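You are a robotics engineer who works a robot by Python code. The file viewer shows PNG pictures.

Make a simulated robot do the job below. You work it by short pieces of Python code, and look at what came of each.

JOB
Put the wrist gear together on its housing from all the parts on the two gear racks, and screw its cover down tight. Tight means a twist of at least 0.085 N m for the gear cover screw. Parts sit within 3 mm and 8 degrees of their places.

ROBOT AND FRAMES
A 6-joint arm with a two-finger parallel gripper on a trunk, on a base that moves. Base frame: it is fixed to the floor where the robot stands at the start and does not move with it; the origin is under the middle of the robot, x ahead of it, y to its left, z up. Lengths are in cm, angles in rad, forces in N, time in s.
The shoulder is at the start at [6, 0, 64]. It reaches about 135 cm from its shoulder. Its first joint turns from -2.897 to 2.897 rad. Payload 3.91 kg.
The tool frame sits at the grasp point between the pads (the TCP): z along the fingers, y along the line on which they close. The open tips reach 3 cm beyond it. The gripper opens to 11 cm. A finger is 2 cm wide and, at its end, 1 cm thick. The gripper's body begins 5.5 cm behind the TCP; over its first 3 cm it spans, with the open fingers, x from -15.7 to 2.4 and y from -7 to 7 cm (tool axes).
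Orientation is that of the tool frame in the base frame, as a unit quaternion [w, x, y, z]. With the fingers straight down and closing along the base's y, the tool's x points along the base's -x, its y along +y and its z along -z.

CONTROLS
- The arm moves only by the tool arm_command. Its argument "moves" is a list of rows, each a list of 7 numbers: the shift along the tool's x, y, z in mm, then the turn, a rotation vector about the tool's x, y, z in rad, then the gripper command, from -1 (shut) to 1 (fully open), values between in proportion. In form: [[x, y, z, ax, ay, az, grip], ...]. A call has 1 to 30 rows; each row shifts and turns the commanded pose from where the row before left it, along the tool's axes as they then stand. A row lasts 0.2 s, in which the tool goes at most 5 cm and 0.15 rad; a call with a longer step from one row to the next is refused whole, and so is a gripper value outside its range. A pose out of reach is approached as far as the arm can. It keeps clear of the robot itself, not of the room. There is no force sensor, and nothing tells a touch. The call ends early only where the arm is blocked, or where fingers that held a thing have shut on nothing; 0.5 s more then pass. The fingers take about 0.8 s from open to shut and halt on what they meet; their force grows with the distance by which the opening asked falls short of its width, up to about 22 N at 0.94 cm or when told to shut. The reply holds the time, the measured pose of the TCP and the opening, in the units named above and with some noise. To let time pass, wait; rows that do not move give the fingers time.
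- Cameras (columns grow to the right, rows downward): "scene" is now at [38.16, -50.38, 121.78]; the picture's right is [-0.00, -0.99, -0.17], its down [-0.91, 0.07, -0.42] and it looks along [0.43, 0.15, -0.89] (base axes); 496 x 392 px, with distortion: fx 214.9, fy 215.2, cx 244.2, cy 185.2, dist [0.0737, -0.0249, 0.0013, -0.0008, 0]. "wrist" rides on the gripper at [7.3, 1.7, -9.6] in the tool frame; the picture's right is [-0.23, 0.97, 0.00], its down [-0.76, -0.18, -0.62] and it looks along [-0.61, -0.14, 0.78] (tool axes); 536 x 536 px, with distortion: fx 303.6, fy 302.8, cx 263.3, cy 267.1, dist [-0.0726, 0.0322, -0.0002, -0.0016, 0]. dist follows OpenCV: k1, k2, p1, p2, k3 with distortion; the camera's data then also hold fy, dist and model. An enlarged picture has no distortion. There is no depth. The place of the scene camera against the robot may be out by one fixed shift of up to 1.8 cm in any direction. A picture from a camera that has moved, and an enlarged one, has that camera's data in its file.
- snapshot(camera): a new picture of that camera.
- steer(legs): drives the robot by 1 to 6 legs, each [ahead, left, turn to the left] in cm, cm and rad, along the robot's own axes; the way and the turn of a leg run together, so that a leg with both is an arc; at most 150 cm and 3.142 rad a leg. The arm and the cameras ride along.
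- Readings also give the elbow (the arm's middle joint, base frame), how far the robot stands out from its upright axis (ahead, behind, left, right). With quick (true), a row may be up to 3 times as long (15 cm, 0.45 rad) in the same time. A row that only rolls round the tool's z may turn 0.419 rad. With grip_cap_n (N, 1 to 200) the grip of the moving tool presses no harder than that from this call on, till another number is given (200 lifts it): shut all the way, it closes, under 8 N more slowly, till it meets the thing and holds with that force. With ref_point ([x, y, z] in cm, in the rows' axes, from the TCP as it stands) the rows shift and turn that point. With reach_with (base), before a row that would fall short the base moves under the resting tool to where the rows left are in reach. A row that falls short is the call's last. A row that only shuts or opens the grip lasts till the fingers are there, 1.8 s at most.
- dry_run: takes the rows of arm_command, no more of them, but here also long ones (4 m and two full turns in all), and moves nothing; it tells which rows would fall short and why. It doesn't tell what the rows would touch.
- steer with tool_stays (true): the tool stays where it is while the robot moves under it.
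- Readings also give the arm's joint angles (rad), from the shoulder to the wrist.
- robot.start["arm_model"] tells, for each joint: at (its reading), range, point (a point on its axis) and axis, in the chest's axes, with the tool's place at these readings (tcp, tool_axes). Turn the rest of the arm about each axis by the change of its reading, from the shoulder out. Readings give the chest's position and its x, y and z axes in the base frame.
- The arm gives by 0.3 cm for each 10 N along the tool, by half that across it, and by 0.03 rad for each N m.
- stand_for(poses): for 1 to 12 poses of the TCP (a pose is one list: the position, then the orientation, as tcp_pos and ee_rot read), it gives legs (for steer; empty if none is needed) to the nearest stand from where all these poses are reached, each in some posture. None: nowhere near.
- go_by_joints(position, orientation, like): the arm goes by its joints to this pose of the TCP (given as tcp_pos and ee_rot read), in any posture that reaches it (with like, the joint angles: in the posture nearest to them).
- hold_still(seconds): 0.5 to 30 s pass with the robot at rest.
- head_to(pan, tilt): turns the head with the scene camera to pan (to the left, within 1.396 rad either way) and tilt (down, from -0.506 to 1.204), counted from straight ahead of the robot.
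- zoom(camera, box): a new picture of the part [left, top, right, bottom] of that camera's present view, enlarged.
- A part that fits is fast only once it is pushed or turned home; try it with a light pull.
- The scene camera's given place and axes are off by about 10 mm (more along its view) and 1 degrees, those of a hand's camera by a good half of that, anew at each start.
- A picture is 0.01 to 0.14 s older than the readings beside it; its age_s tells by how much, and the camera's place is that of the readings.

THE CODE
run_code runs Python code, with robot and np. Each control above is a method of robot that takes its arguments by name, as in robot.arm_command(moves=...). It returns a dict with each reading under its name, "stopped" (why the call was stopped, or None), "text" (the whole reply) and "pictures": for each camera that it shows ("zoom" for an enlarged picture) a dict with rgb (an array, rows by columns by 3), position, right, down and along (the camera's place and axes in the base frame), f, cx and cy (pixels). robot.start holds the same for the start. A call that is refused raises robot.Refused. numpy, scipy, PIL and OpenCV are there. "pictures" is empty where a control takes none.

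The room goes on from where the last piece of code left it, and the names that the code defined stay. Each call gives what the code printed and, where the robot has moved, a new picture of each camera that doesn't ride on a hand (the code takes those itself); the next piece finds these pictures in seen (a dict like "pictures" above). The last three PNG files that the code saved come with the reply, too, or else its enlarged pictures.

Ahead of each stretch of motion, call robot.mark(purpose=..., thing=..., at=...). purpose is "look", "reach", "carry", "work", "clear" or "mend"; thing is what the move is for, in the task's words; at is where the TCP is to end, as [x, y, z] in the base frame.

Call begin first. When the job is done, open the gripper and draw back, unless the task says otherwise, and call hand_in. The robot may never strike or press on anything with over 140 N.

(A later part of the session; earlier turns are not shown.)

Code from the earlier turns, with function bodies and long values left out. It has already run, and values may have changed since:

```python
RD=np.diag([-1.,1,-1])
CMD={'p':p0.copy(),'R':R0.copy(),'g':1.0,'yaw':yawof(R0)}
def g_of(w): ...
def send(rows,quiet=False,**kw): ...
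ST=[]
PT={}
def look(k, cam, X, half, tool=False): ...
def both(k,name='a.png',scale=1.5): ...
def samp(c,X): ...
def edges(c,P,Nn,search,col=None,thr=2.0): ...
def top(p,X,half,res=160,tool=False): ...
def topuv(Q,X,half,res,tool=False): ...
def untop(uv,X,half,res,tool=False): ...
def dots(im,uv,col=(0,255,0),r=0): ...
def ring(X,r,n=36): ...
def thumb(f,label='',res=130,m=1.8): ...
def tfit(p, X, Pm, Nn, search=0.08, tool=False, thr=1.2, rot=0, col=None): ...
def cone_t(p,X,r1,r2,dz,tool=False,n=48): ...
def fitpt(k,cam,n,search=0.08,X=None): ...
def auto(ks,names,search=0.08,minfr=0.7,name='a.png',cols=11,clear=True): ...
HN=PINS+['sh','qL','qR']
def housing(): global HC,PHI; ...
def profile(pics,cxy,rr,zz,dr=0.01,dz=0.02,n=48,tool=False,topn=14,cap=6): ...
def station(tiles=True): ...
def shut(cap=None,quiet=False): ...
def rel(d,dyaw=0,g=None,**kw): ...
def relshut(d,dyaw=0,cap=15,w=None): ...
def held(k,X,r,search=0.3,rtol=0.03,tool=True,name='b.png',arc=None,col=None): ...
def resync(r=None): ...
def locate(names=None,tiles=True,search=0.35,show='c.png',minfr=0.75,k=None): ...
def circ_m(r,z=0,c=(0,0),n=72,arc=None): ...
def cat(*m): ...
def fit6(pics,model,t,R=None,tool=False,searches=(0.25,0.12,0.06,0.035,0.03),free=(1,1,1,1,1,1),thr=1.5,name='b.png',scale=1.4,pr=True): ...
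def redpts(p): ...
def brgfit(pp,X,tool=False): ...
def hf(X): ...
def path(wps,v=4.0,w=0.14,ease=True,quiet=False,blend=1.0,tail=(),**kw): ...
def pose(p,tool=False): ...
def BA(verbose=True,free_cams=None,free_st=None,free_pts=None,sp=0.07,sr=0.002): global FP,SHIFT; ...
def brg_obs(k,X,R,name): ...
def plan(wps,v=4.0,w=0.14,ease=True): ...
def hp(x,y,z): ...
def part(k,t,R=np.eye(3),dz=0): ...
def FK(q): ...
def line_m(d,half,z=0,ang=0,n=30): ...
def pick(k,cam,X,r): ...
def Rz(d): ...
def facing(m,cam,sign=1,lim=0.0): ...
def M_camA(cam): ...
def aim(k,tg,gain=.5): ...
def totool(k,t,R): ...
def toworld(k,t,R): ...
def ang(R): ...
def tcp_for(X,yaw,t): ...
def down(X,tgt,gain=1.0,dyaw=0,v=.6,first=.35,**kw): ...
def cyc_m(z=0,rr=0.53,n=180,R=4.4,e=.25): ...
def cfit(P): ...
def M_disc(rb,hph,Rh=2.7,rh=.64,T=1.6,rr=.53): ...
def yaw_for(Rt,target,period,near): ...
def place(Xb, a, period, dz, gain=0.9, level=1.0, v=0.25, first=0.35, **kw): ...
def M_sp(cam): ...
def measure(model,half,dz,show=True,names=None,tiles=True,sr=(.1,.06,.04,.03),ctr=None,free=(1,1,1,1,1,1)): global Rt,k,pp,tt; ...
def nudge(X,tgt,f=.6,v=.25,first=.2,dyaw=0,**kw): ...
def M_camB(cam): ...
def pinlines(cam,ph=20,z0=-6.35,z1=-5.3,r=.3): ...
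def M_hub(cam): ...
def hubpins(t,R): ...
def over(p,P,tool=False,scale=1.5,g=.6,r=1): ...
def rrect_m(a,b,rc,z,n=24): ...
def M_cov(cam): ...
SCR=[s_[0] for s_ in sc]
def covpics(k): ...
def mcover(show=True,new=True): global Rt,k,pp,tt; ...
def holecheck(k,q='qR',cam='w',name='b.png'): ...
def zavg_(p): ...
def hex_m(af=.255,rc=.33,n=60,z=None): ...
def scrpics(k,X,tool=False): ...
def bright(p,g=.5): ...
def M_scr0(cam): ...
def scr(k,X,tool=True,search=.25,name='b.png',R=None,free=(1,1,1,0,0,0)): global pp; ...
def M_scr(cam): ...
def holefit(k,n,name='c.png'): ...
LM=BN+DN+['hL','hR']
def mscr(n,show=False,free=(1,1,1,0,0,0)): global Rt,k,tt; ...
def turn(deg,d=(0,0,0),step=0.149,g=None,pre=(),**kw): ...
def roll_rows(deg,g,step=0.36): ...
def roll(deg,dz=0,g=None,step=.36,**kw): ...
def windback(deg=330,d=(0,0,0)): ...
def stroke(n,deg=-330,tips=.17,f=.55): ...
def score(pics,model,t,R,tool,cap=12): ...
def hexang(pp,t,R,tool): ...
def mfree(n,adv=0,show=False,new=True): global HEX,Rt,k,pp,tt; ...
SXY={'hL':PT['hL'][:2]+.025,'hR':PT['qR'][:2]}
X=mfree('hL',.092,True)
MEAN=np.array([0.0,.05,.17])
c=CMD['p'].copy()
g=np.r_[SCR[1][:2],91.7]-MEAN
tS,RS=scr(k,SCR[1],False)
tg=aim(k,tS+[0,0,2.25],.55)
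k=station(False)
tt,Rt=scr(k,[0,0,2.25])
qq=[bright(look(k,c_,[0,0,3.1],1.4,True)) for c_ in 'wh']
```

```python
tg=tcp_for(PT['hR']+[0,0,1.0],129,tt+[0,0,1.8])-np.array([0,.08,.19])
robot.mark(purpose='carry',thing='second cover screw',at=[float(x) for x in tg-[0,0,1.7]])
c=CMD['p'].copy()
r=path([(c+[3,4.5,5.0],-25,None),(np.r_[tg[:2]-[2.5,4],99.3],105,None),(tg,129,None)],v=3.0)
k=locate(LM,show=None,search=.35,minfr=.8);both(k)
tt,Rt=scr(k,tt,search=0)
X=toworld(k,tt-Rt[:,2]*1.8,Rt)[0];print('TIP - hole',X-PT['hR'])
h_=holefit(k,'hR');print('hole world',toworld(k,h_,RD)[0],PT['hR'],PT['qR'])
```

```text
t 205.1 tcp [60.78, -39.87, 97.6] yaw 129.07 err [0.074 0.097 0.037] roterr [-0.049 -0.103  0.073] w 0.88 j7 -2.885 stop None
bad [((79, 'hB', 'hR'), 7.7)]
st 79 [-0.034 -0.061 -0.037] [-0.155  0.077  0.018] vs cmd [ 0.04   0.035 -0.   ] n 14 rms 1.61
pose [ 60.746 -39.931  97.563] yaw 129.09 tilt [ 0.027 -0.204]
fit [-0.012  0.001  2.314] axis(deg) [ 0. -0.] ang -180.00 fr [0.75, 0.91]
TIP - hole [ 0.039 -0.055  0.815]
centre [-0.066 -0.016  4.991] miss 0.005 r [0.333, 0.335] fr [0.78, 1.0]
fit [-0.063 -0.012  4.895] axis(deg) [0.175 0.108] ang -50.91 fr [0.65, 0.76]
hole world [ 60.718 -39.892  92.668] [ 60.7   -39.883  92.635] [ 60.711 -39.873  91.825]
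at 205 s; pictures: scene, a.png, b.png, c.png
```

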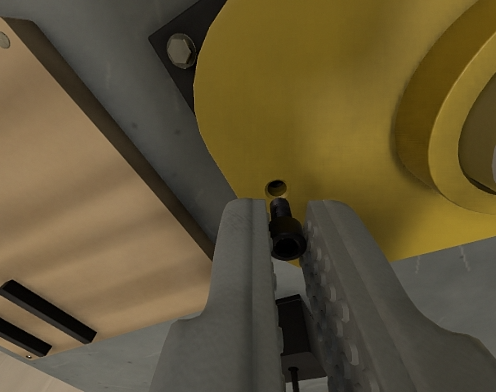

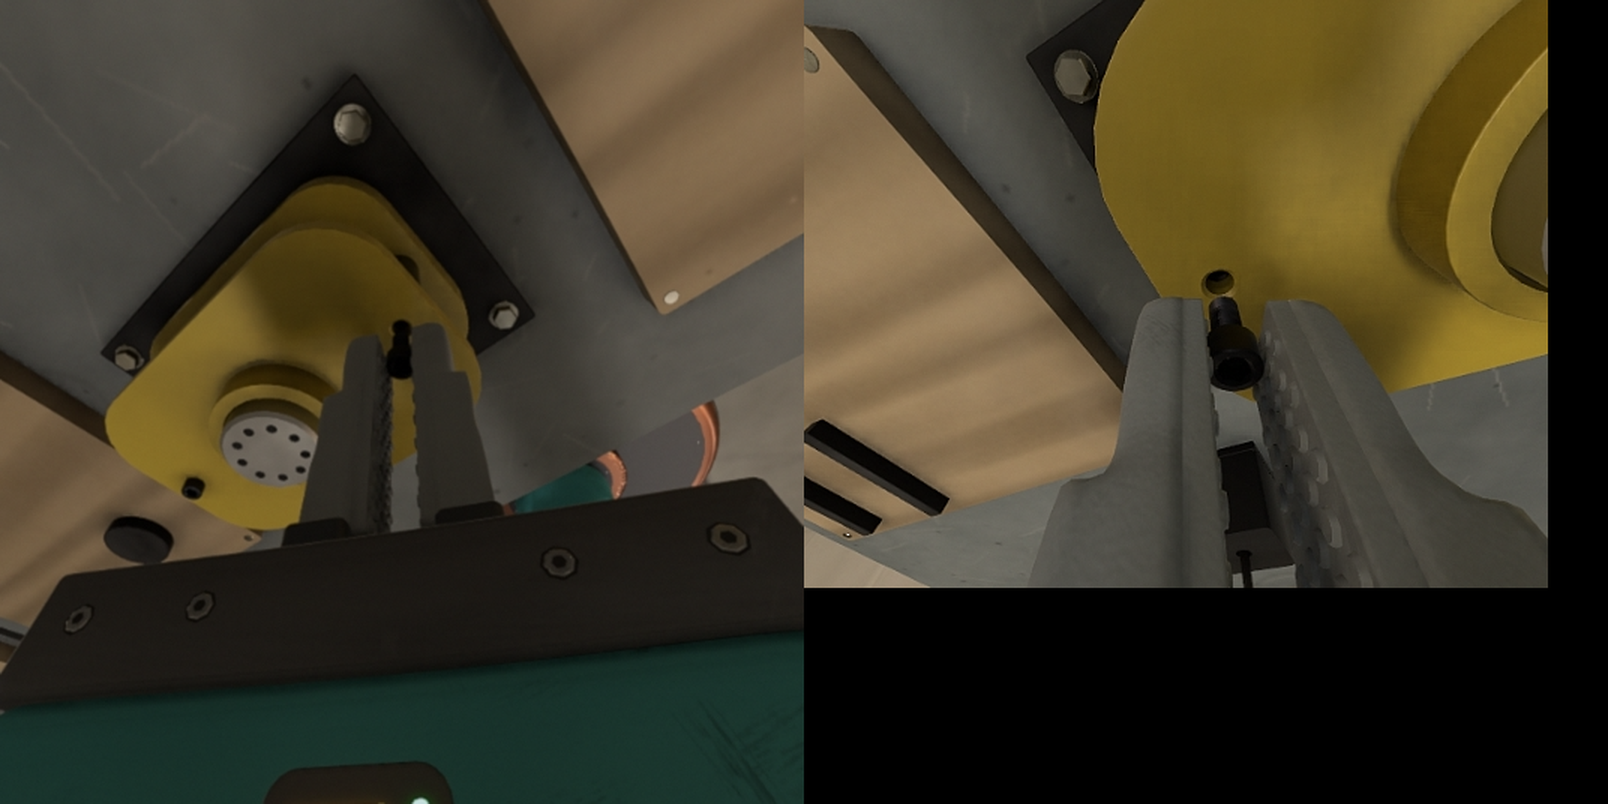

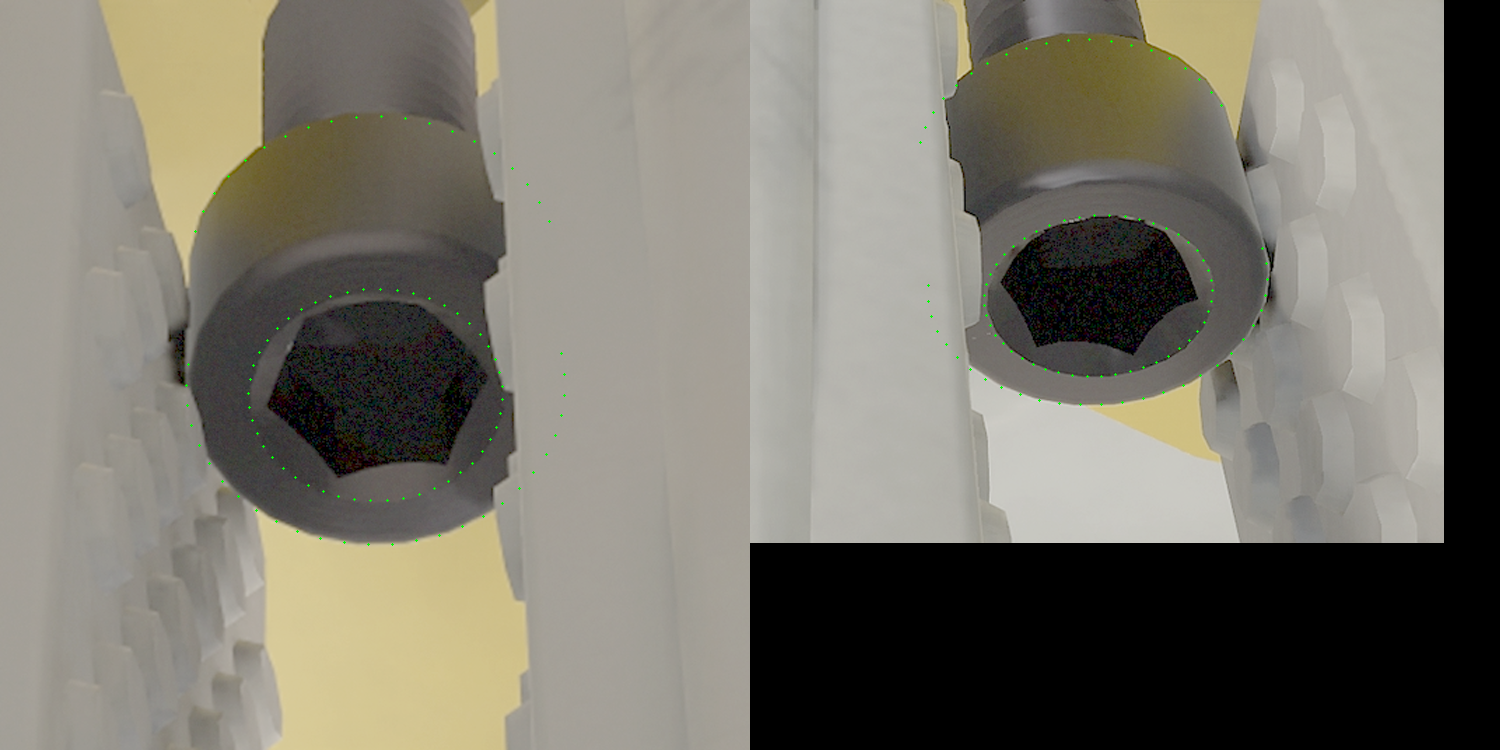

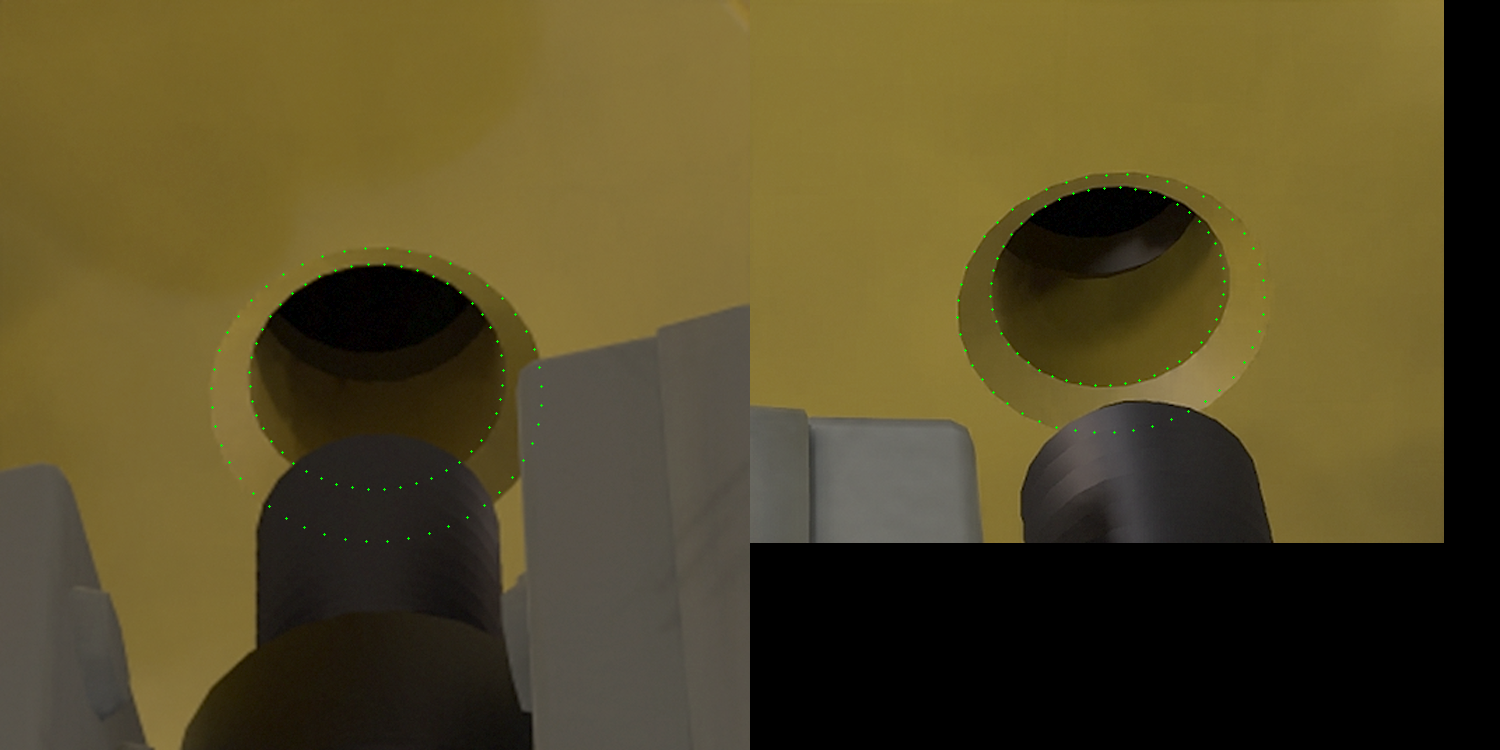

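```python
TG=PT['hR']+[.012,-.003,0]
r=nudge(X,TG+[0,0,.12],.6,v=.3)
X=mscr('hR')
```

```text
t 206.2 tcp [60.75, -39.83, 97.05] yaw 129.07 err [0.06  0.106 0.181] roterr [-0.049 -0.103  0.073] w 0.88 j7 -2.883 stop None
st 80 [-0.005 -0.014  0.038] [-0.105  0.115  0.008] vs cmd [0.055 0.092 0.219] n 13 rms 0.59
pose [ 60.745 -39.844  97.088] yaw 129.08 tilt [-0.011 -0.154]
fit [-0.012  0.001  2.314] axis(deg) [ 0. -0.] ang -180.00 fr [0.77, 0.92]
TIP - hole [0.036 0.037 0.339]
at 206 s; pictures: scene, b.png
```

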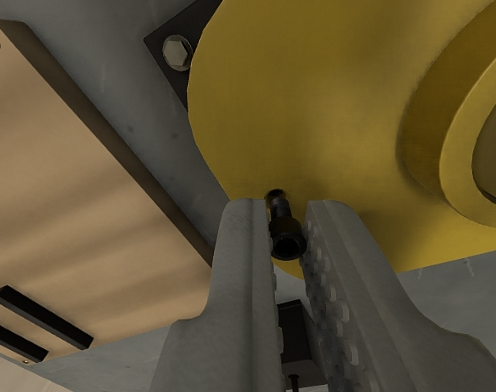

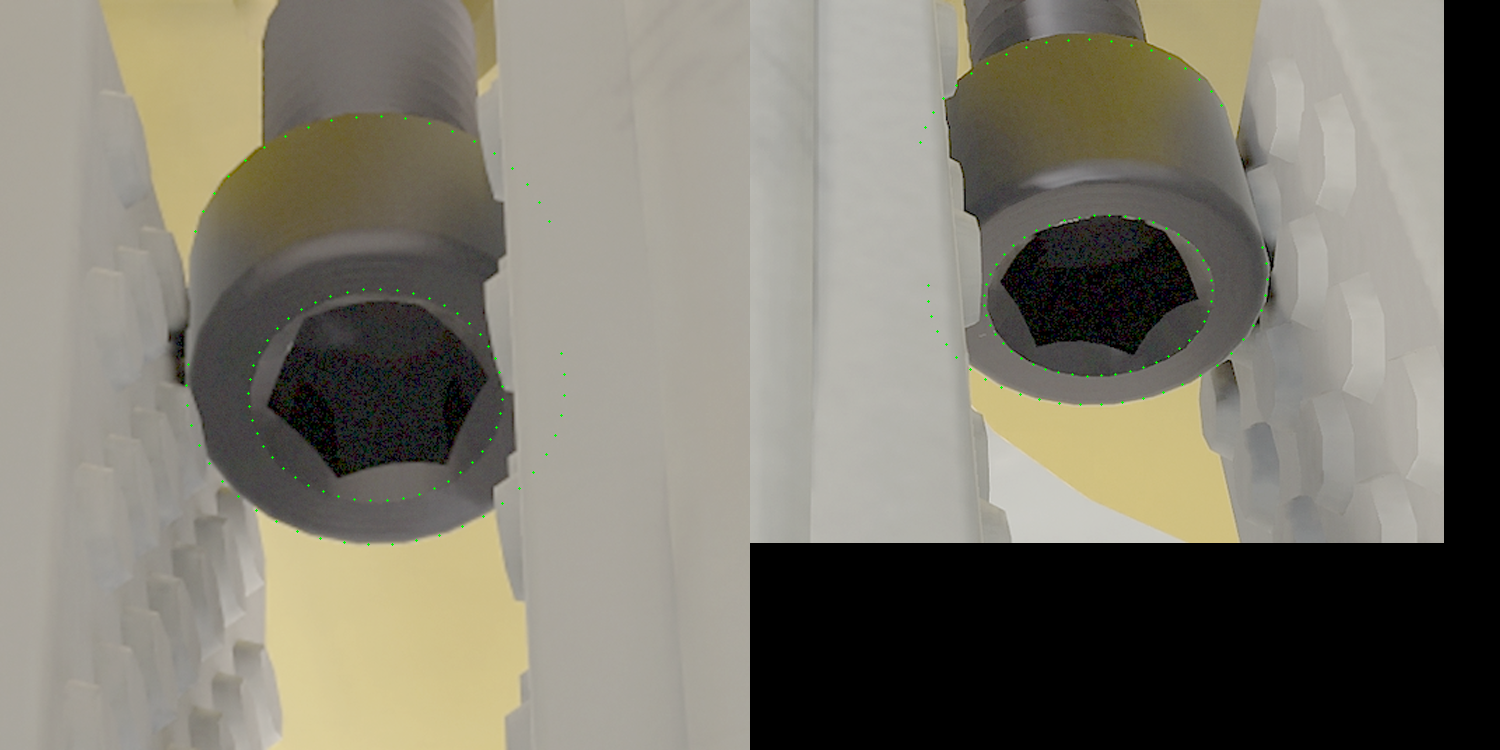

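```python
r=nudge(X,TG+[0,0,-.92],.55,v=.2,first=.12)
X=mscr('hR')
```

```text
t 208.2 tcp [60.81, -39.83, 96.19] yaw 129.07 err [0.133 0.128 0.58 ] roterr [-0.049 -0.103  0.073] w 0.88 j7 -2.883 stop None
st 81 [-0.064 -0.053 -0.069] [-0.147  0.119  0.039] vs cmd [0.069 0.074 0.511] n 11 rms 0.37
pose [ 60.746 -39.883  96.121] yaw 129.11 tilt [-0.015 -0.196]
fit [-0.025  0.003  2.351] axis(deg) [ 0. -0.] ang -180.00 fr [0.8, 0.92]
TIP - hole [ 0.027  0.004 -0.665]
at 208 s; pictures: scene, b.png
```

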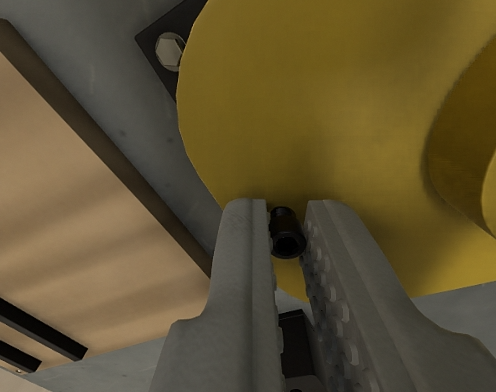

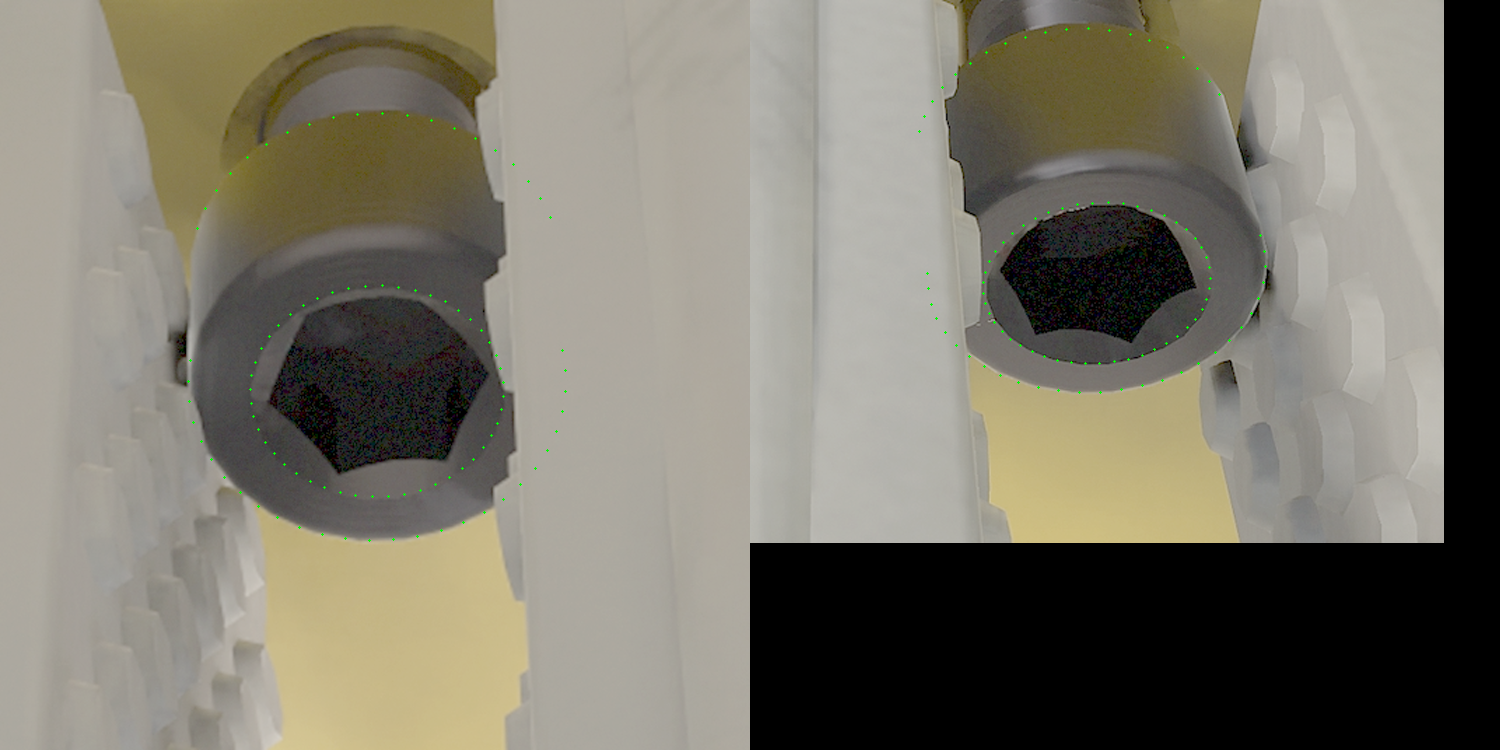

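```python
robot.mark(purpose='work',thing='second cover screw',at=[float(x) for x in ST[k]['p']-[0,0,.1]])
r=roll(-330,step=.25)
X=mscr('hR',show=True)
```

```text
t 213.7 tcp [60.63, -39.9, 95.96] yaw 159.49 err [-0.047  0.058  0.35 ] roterr [-0.    -0.     0.493] w 0.88 j7 2.871 stop None
st 82 [0.112 0.042 0.034] [-0.131  0.058 -0.041] vs cmd [0.065 0.099 0.384] n 11 rms 0.33
pose [ 60.742 -39.858  95.994] yaw 159.45 tilt [-0.058 -0.131]
fit [-0.009 -0.002  2.319] axis(deg) [0. 0.] ang 180.00 fr [0.77, 0.95]
TIP - hole [ 0.03   0.021 -0.76 ]
at 214 s; pictures: scene, a.png, b.png
```

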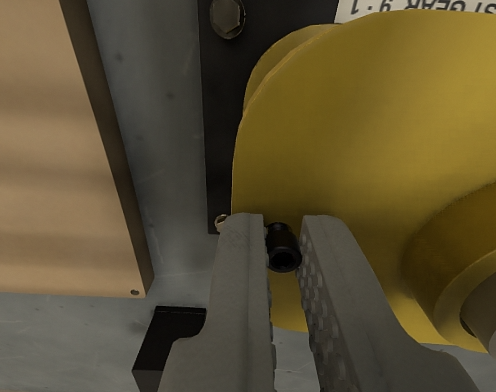

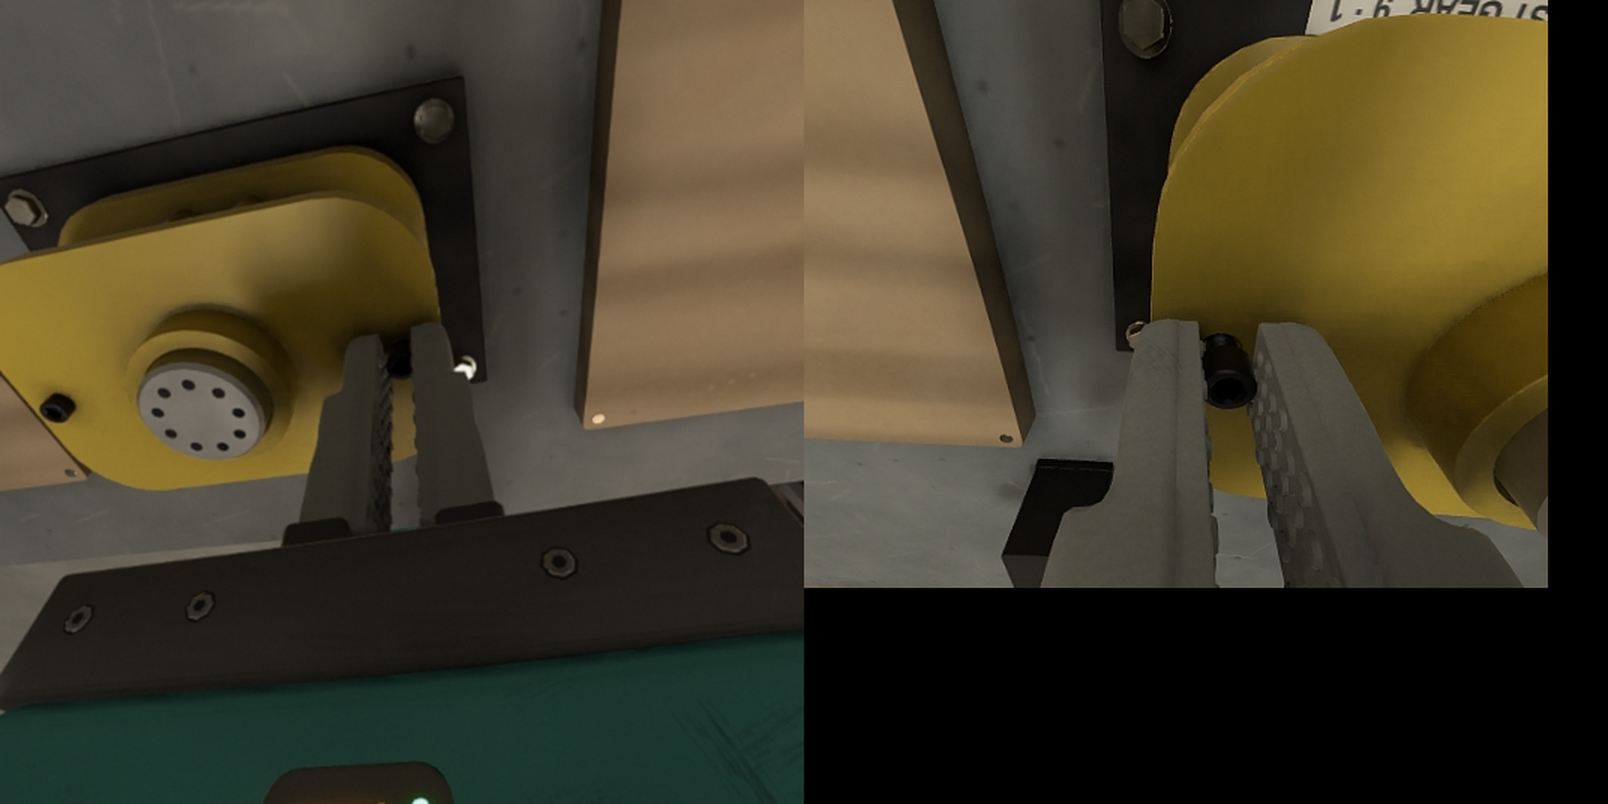

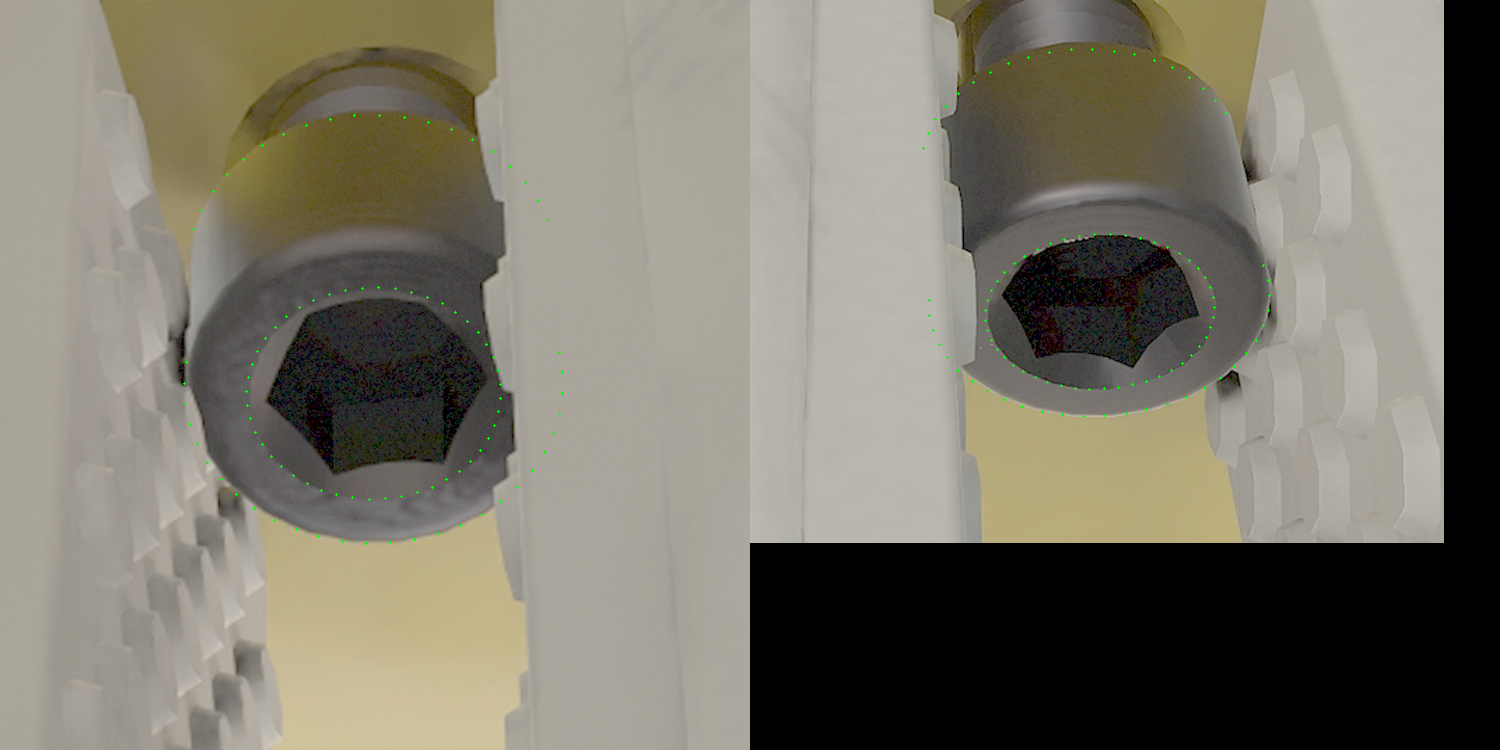

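```python
r=rel([0,0,.40],v=.2)
X=mscr('hR')
```

```text
t 214.5 tcp [60.64, -39.91, 95.97] yaw 159.38 err [-0.037  0.048 -0.04 ] roterr [0.021 0.113 0.38 ] w 0.88 j7 2.873 stop None
st 83 [0.109 0.046 0.027] [-0.055  0.048 -0.085] vs cmd [ 0.072  0.094 -0.013] n 11 rms 0.33
pose [ 60.749 -39.864  95.997] yaw 159.29 tilt [-0.16  -0.035]
fit [-0.011 -0.002  2.32 ] axis(deg) [ 0. -0.] ang -180.00 fr [0.79, 0.9]
TIP - hole [ 0.028  0.023 -0.758]
at 215 s; pictures: scene, b.png
```

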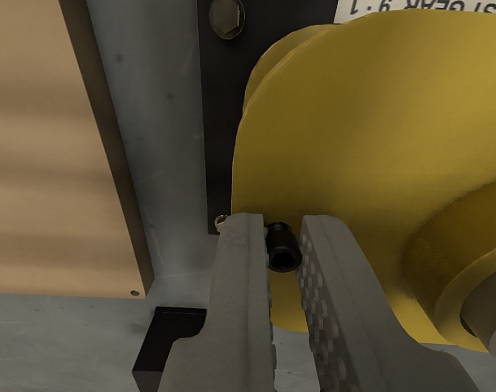

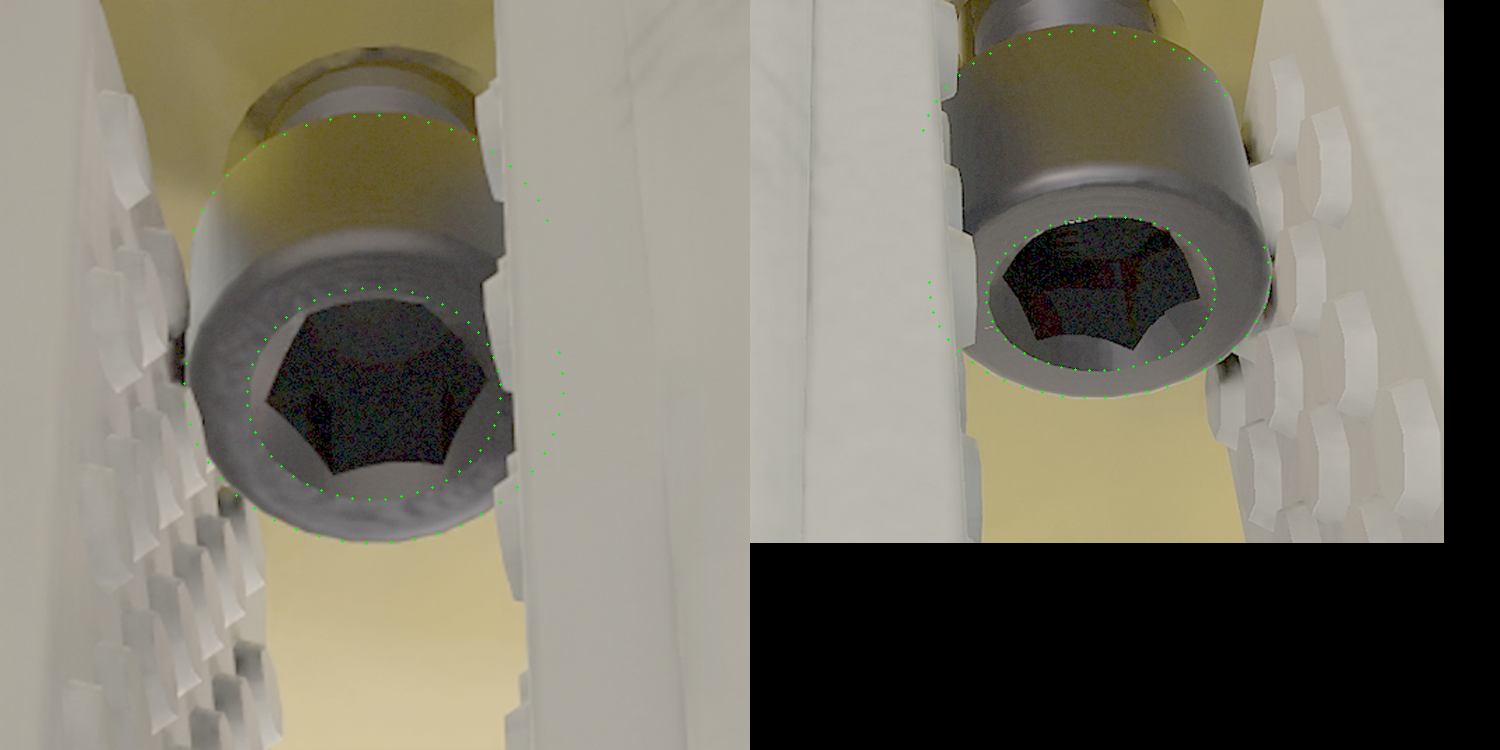

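```python
SXY['hR']=X[:2].copy()
robot.mark(purpose='work',thing='second cover screw',at=[float(X[0]),float(X[1]),95.85])
r=windback(330,[0,0,-.27])
X=mfree('hR')
```

```text
t 218.6 tcp [60.84, -40.07, 95.7] yaw 129.43 err [ 0.163 -0.112 -0.04 ] roterr [ 0.005 -0.256  0.433] w 1.89 j7 -2.892 stop None
st 84 [-0.109  0.086  0.073] [0.032 0.053 0.035] vs cmd [ 0.054 -0.027  0.034] n 2 rms 0.14
pose [ 60.731 -39.984  95.773] yaw 129.47 tilt [0.203 0.038]
fit [-0.084 -0.052  2.148] axis(deg) [ 0. -0.] ang 180.00 fr [0.94, 0.99]
head gap 0.391 xy [ 0.025 -0.002] tips above cover 0.098 hex in tool 25.0 world 34.5
at 219 s; pictures: scene, b.png
```

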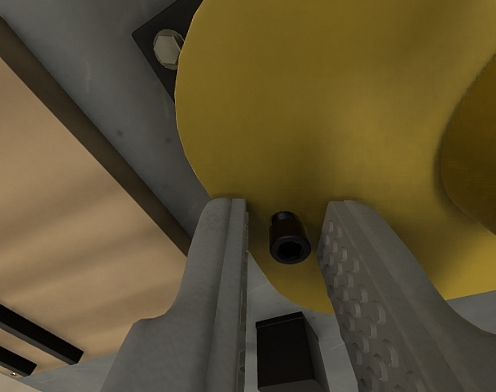

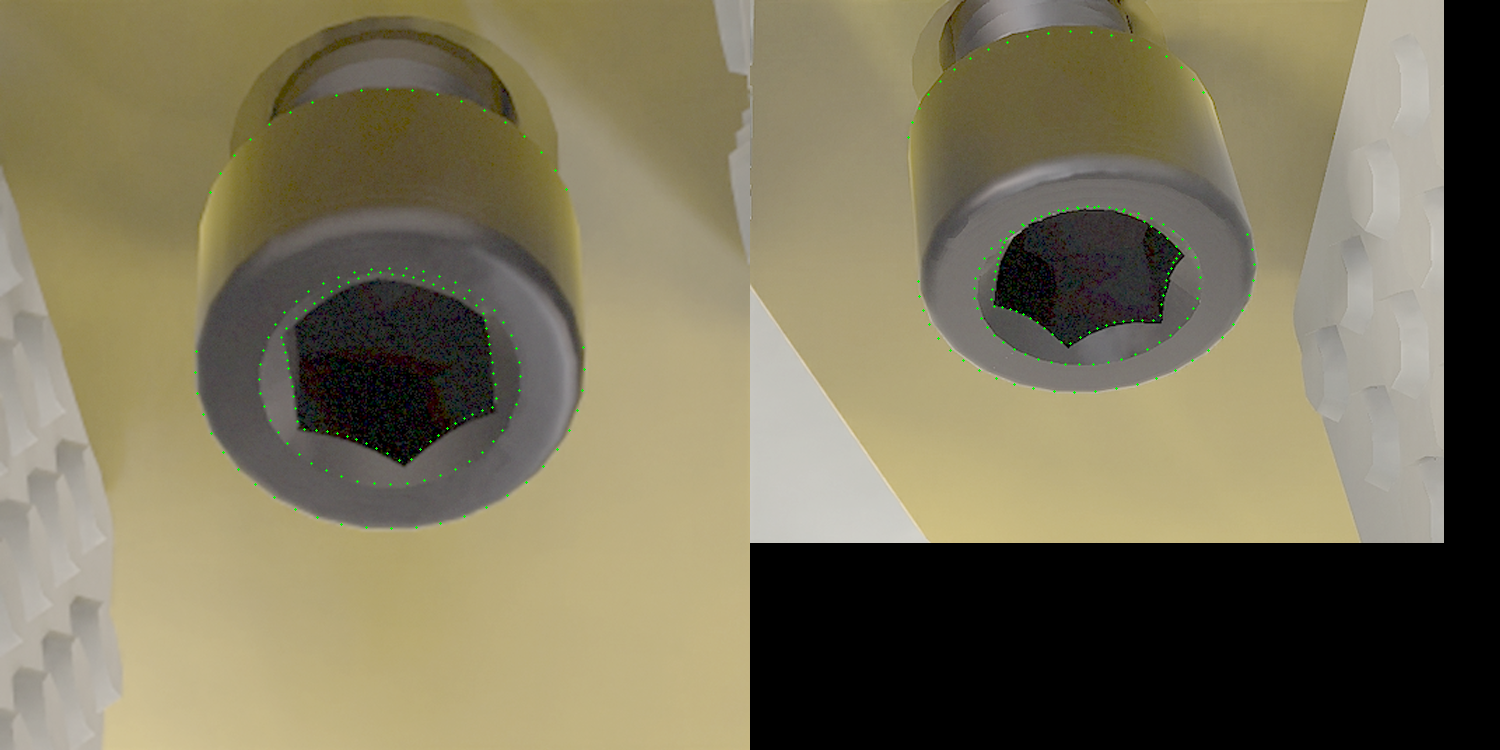

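```python
k=locate([q for q in LM if q!='hR'],show='c.png',search=.35,minfr=.7,k=k);both(k)
X=mfree('hR',new=False)
```

```text
st 84 [-0.107  0.097  0.126] [-0.021  0.097 -0.001] vs cmd [ 0.056 -0.016  0.086] n 11 rms 0.58
pose [ 60.733 -39.973  95.826] yaw 129.43 tilt [ 0.159 -0.015]
fit [-0.084 -0.052  2.148] axis(deg) [ 0. -0.] ang -180.00 fr [0.94, 0.98]
head gap 0.443 xy [0.025 0.007] tips above cover 0.151 hex in tool 25.0 world 34.4
at 219 s; pictures: c.png, a.png, b.png
```

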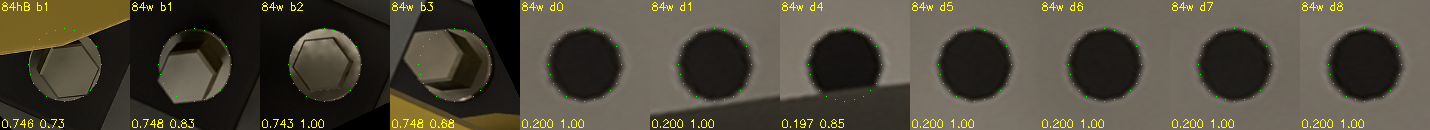

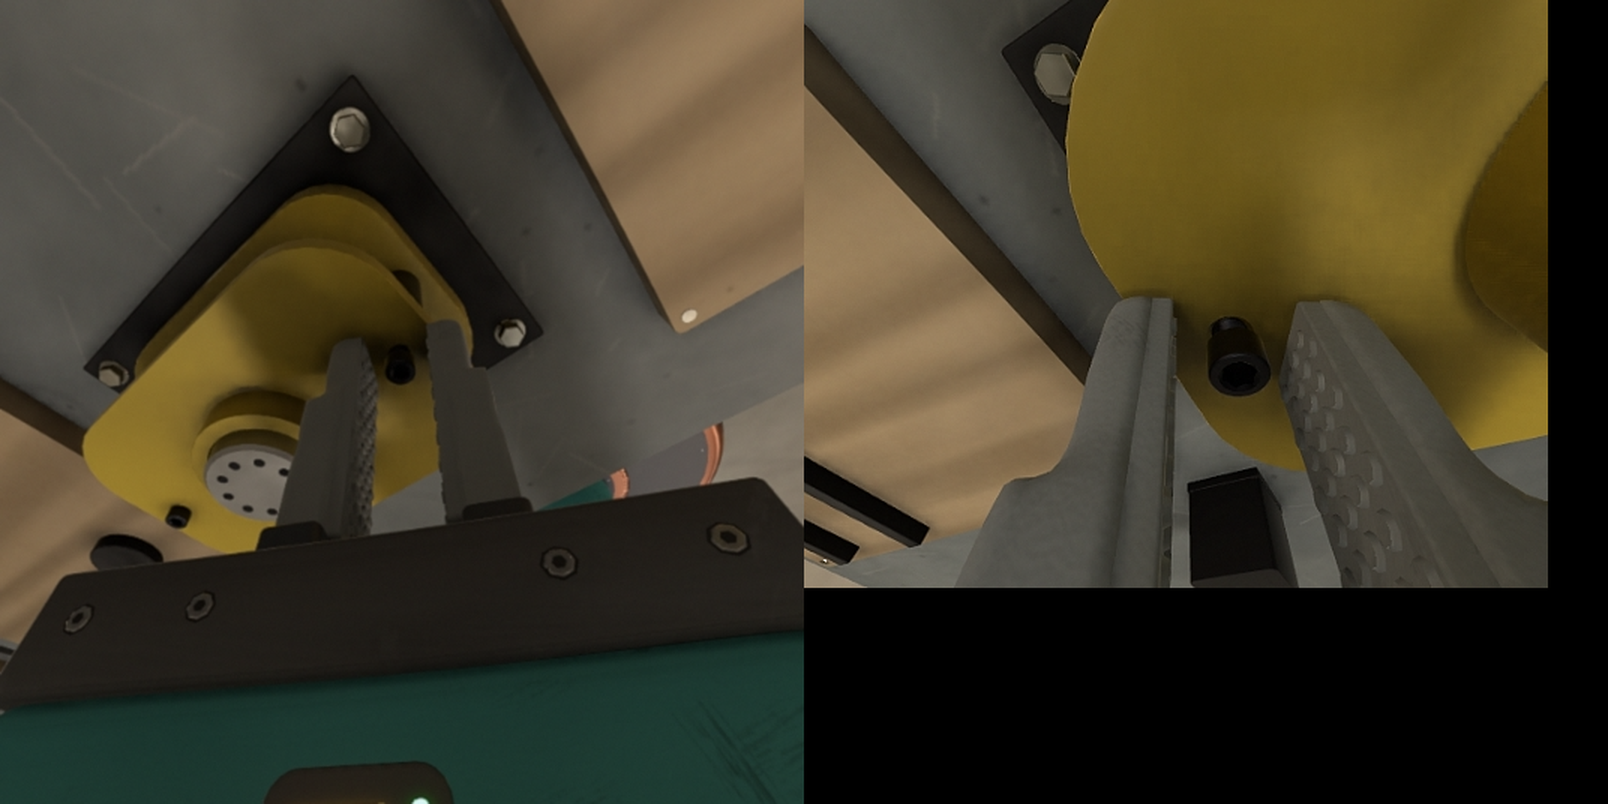

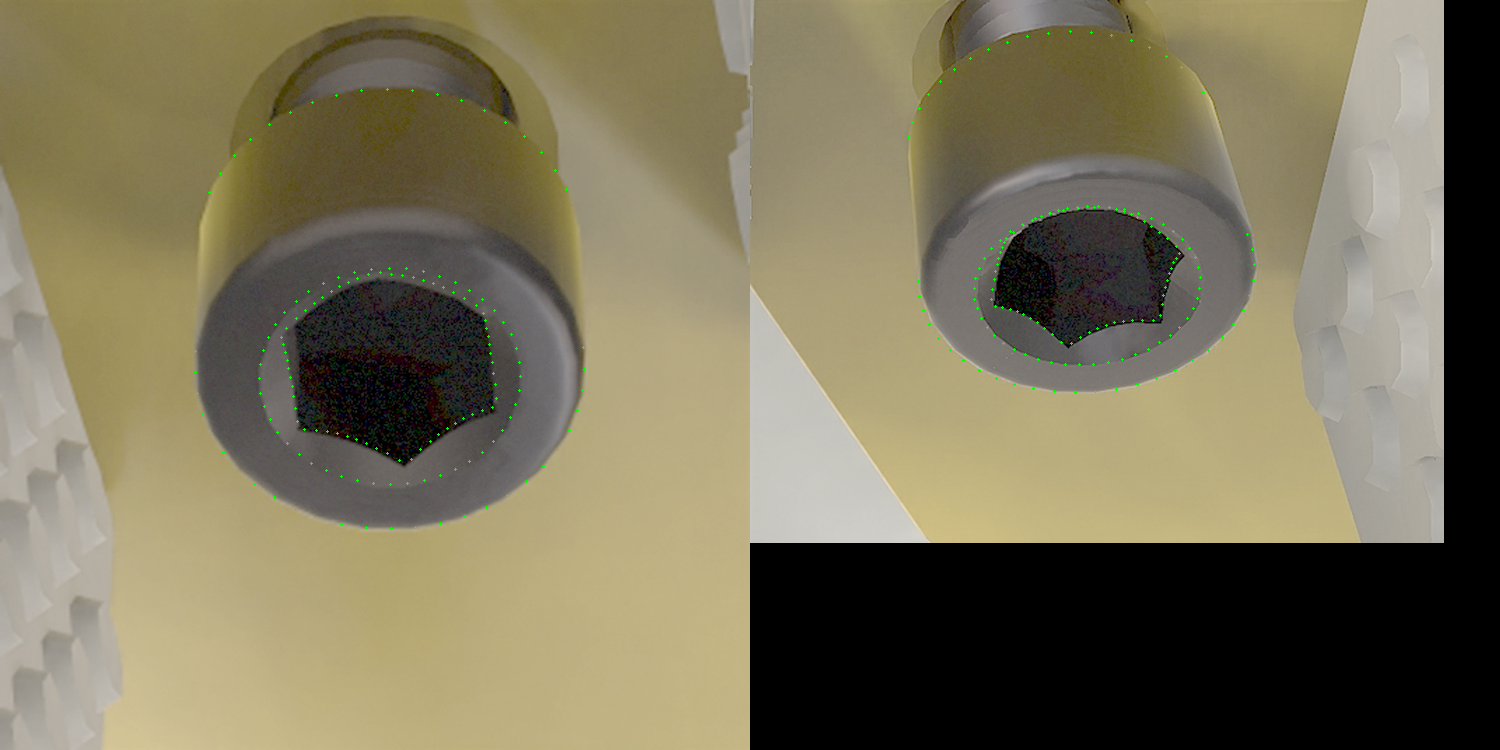

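```python
_locate=locate
def locate(names=None,tiles=True,search=0.35,show='c.png',minfr=0.75,k=None):
    if k is None: k=station(tiles)
    names=names or HN
    auto([k],names,search,minfr,None);BA(False,free_cams=[],free_st=[k],free_pts=[])
    return _locate(names,tiles,search*.7,show,minfr,k)
for i in range(2):
    r=stroke('hR');r=windback(330);X=mfree('hR',.092)
```

```text
t 223.1 tcp [60.68, -39.95, 95.76] yaw 159.27 err [ 0.01  -0.046  0.02 ] roterr [-0.267 -0.184  0.267] w 0.85 j7 2.873 stop None
t 227.5 tcp [60.68, -39.92, 95.81] yaw 129.43 err [ 0.01  -0.016  0.07 ] roterr [0.099 0.207 0.433] w 1.85 j7 -2.89 stop None
st 85 [0.07  0.086 0.048] [-0.074  0.094  0.129] vs cmd [0.08  0.07  0.119] n 9 rms 0.36
pose [ 60.75  -39.834  95.858] yaw 129.56 tilt [-0.302  0.023]
fit [0.03  0.036 2.268] axis(deg) [0. 0.] ang -180.00 fr [0.89, 0.93]
head gap 0.356 xy [0.028 0.004] tips above cover 0.183 hex in tool 56.0 world 5.6
t 231.8 tcp [60.68, -39.95, 95.74] yaw 159.61 err [ 0.01  -0.046  0.   ] roterr [-0.071  0.246  0.606] w 0.9 j7 2.871 stop None
t 236.1 tcp [60.65, -39.74, 95.77] yaw 129.43 err [-0.02   0.164  0.03 ] roterr [0.099 0.207 0.433] w 1.88 j7 -2.889 stop None
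st 86 [ 0.095 -0.     0.094] [-0.085  0.059  0.03 ] vs cmd [0.076 0.163 0.124] n 9 rms 0.34
pose [ 60.745 -39.74   95.864] yaw 129.46 tilt [-0.266  0.013]
fit [0.104 0.091 2.369] axis(deg) [ 0. -0.] ang -180.00 fr [0.9, 0.96]
head gap 0.260 xy [0.03  0.005] tips above cover 0.189 hex in tool 25.0 world 34.5
at 236 s; pictures: scene, b.png
```

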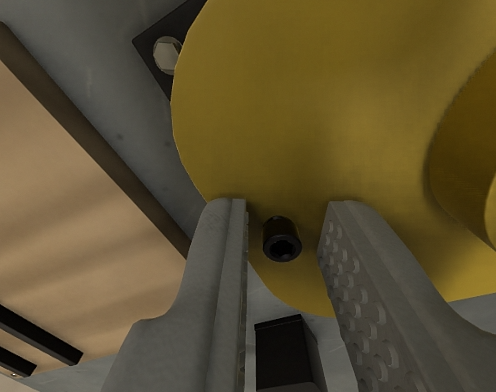

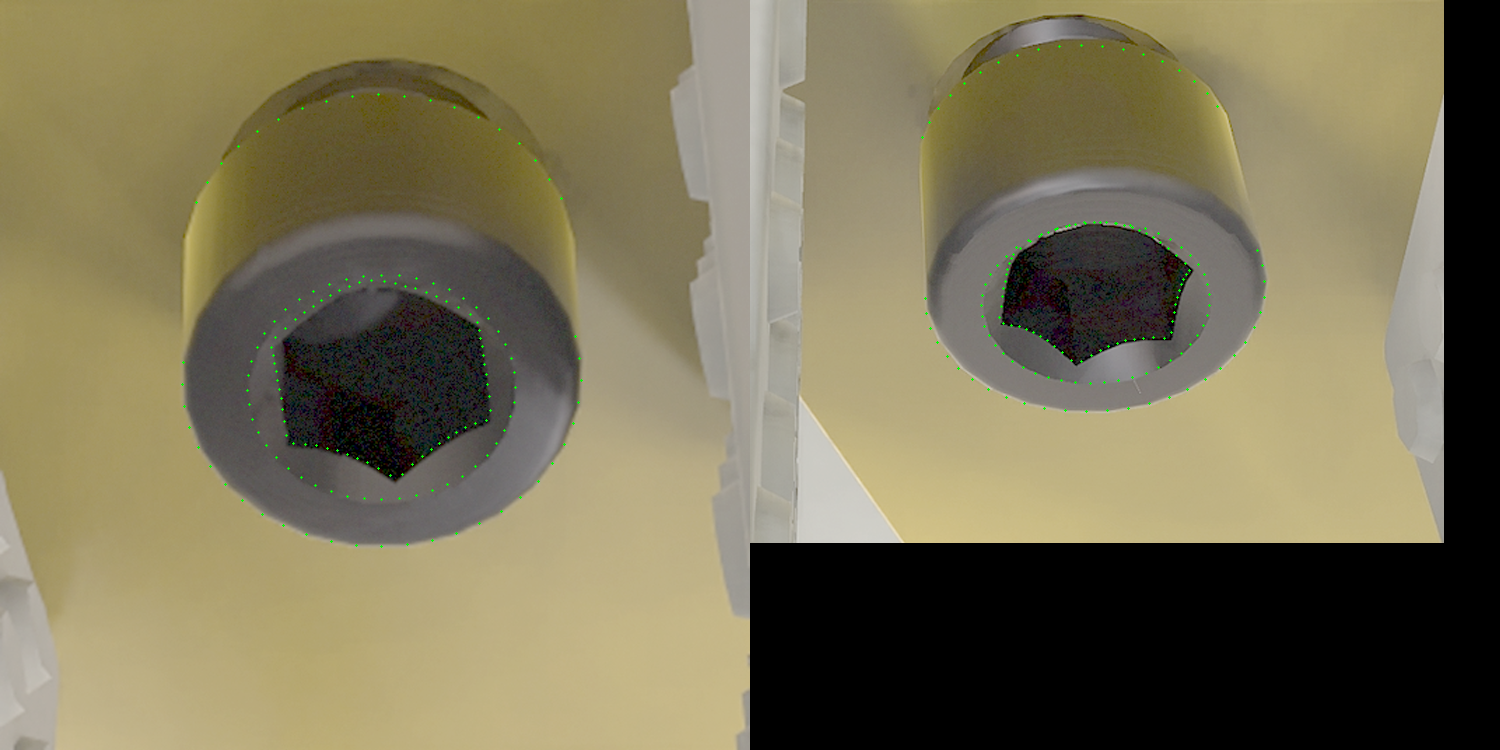

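```python
r=stroke('hR');r=windback(330);X=mfree('hR',.092)
```

```text
t 240.5 tcp [60.57, -39.89, 95.79] yaw 159.49 err [-0.098  0.09   0.05 ] roterr [ 0.225 -0.042  0.493] w 0.87 j7 2.868 stop None
t 244.9 tcp [60.85, -39.95, 95.77] yaw 129.84 err [0.182 0.03  0.03 ] roterr [0.202 0.157 0.842] w 1.86 j7 -2.896 stop None
st 87 [ 0.011 -0.02   0.081] [-0.109  0.165 -0.041] vs cmd [0.193 0.01  0.111] n 8 rms 0.37
pose [ 60.861 -39.97   95.851] yaw 129.80 tilt [-0.324  0.092]
fit [-0.136  0.036  2.445] axis(deg) [ 0. -0.] ang -180.00 fr [0.9, 0.94]
head gap 0.171 xy [ 0.033 -0.001] tips above cover 0.176 hex in tool 56.0 world 5.8
at 245 s; pictures: scene, b.png
```

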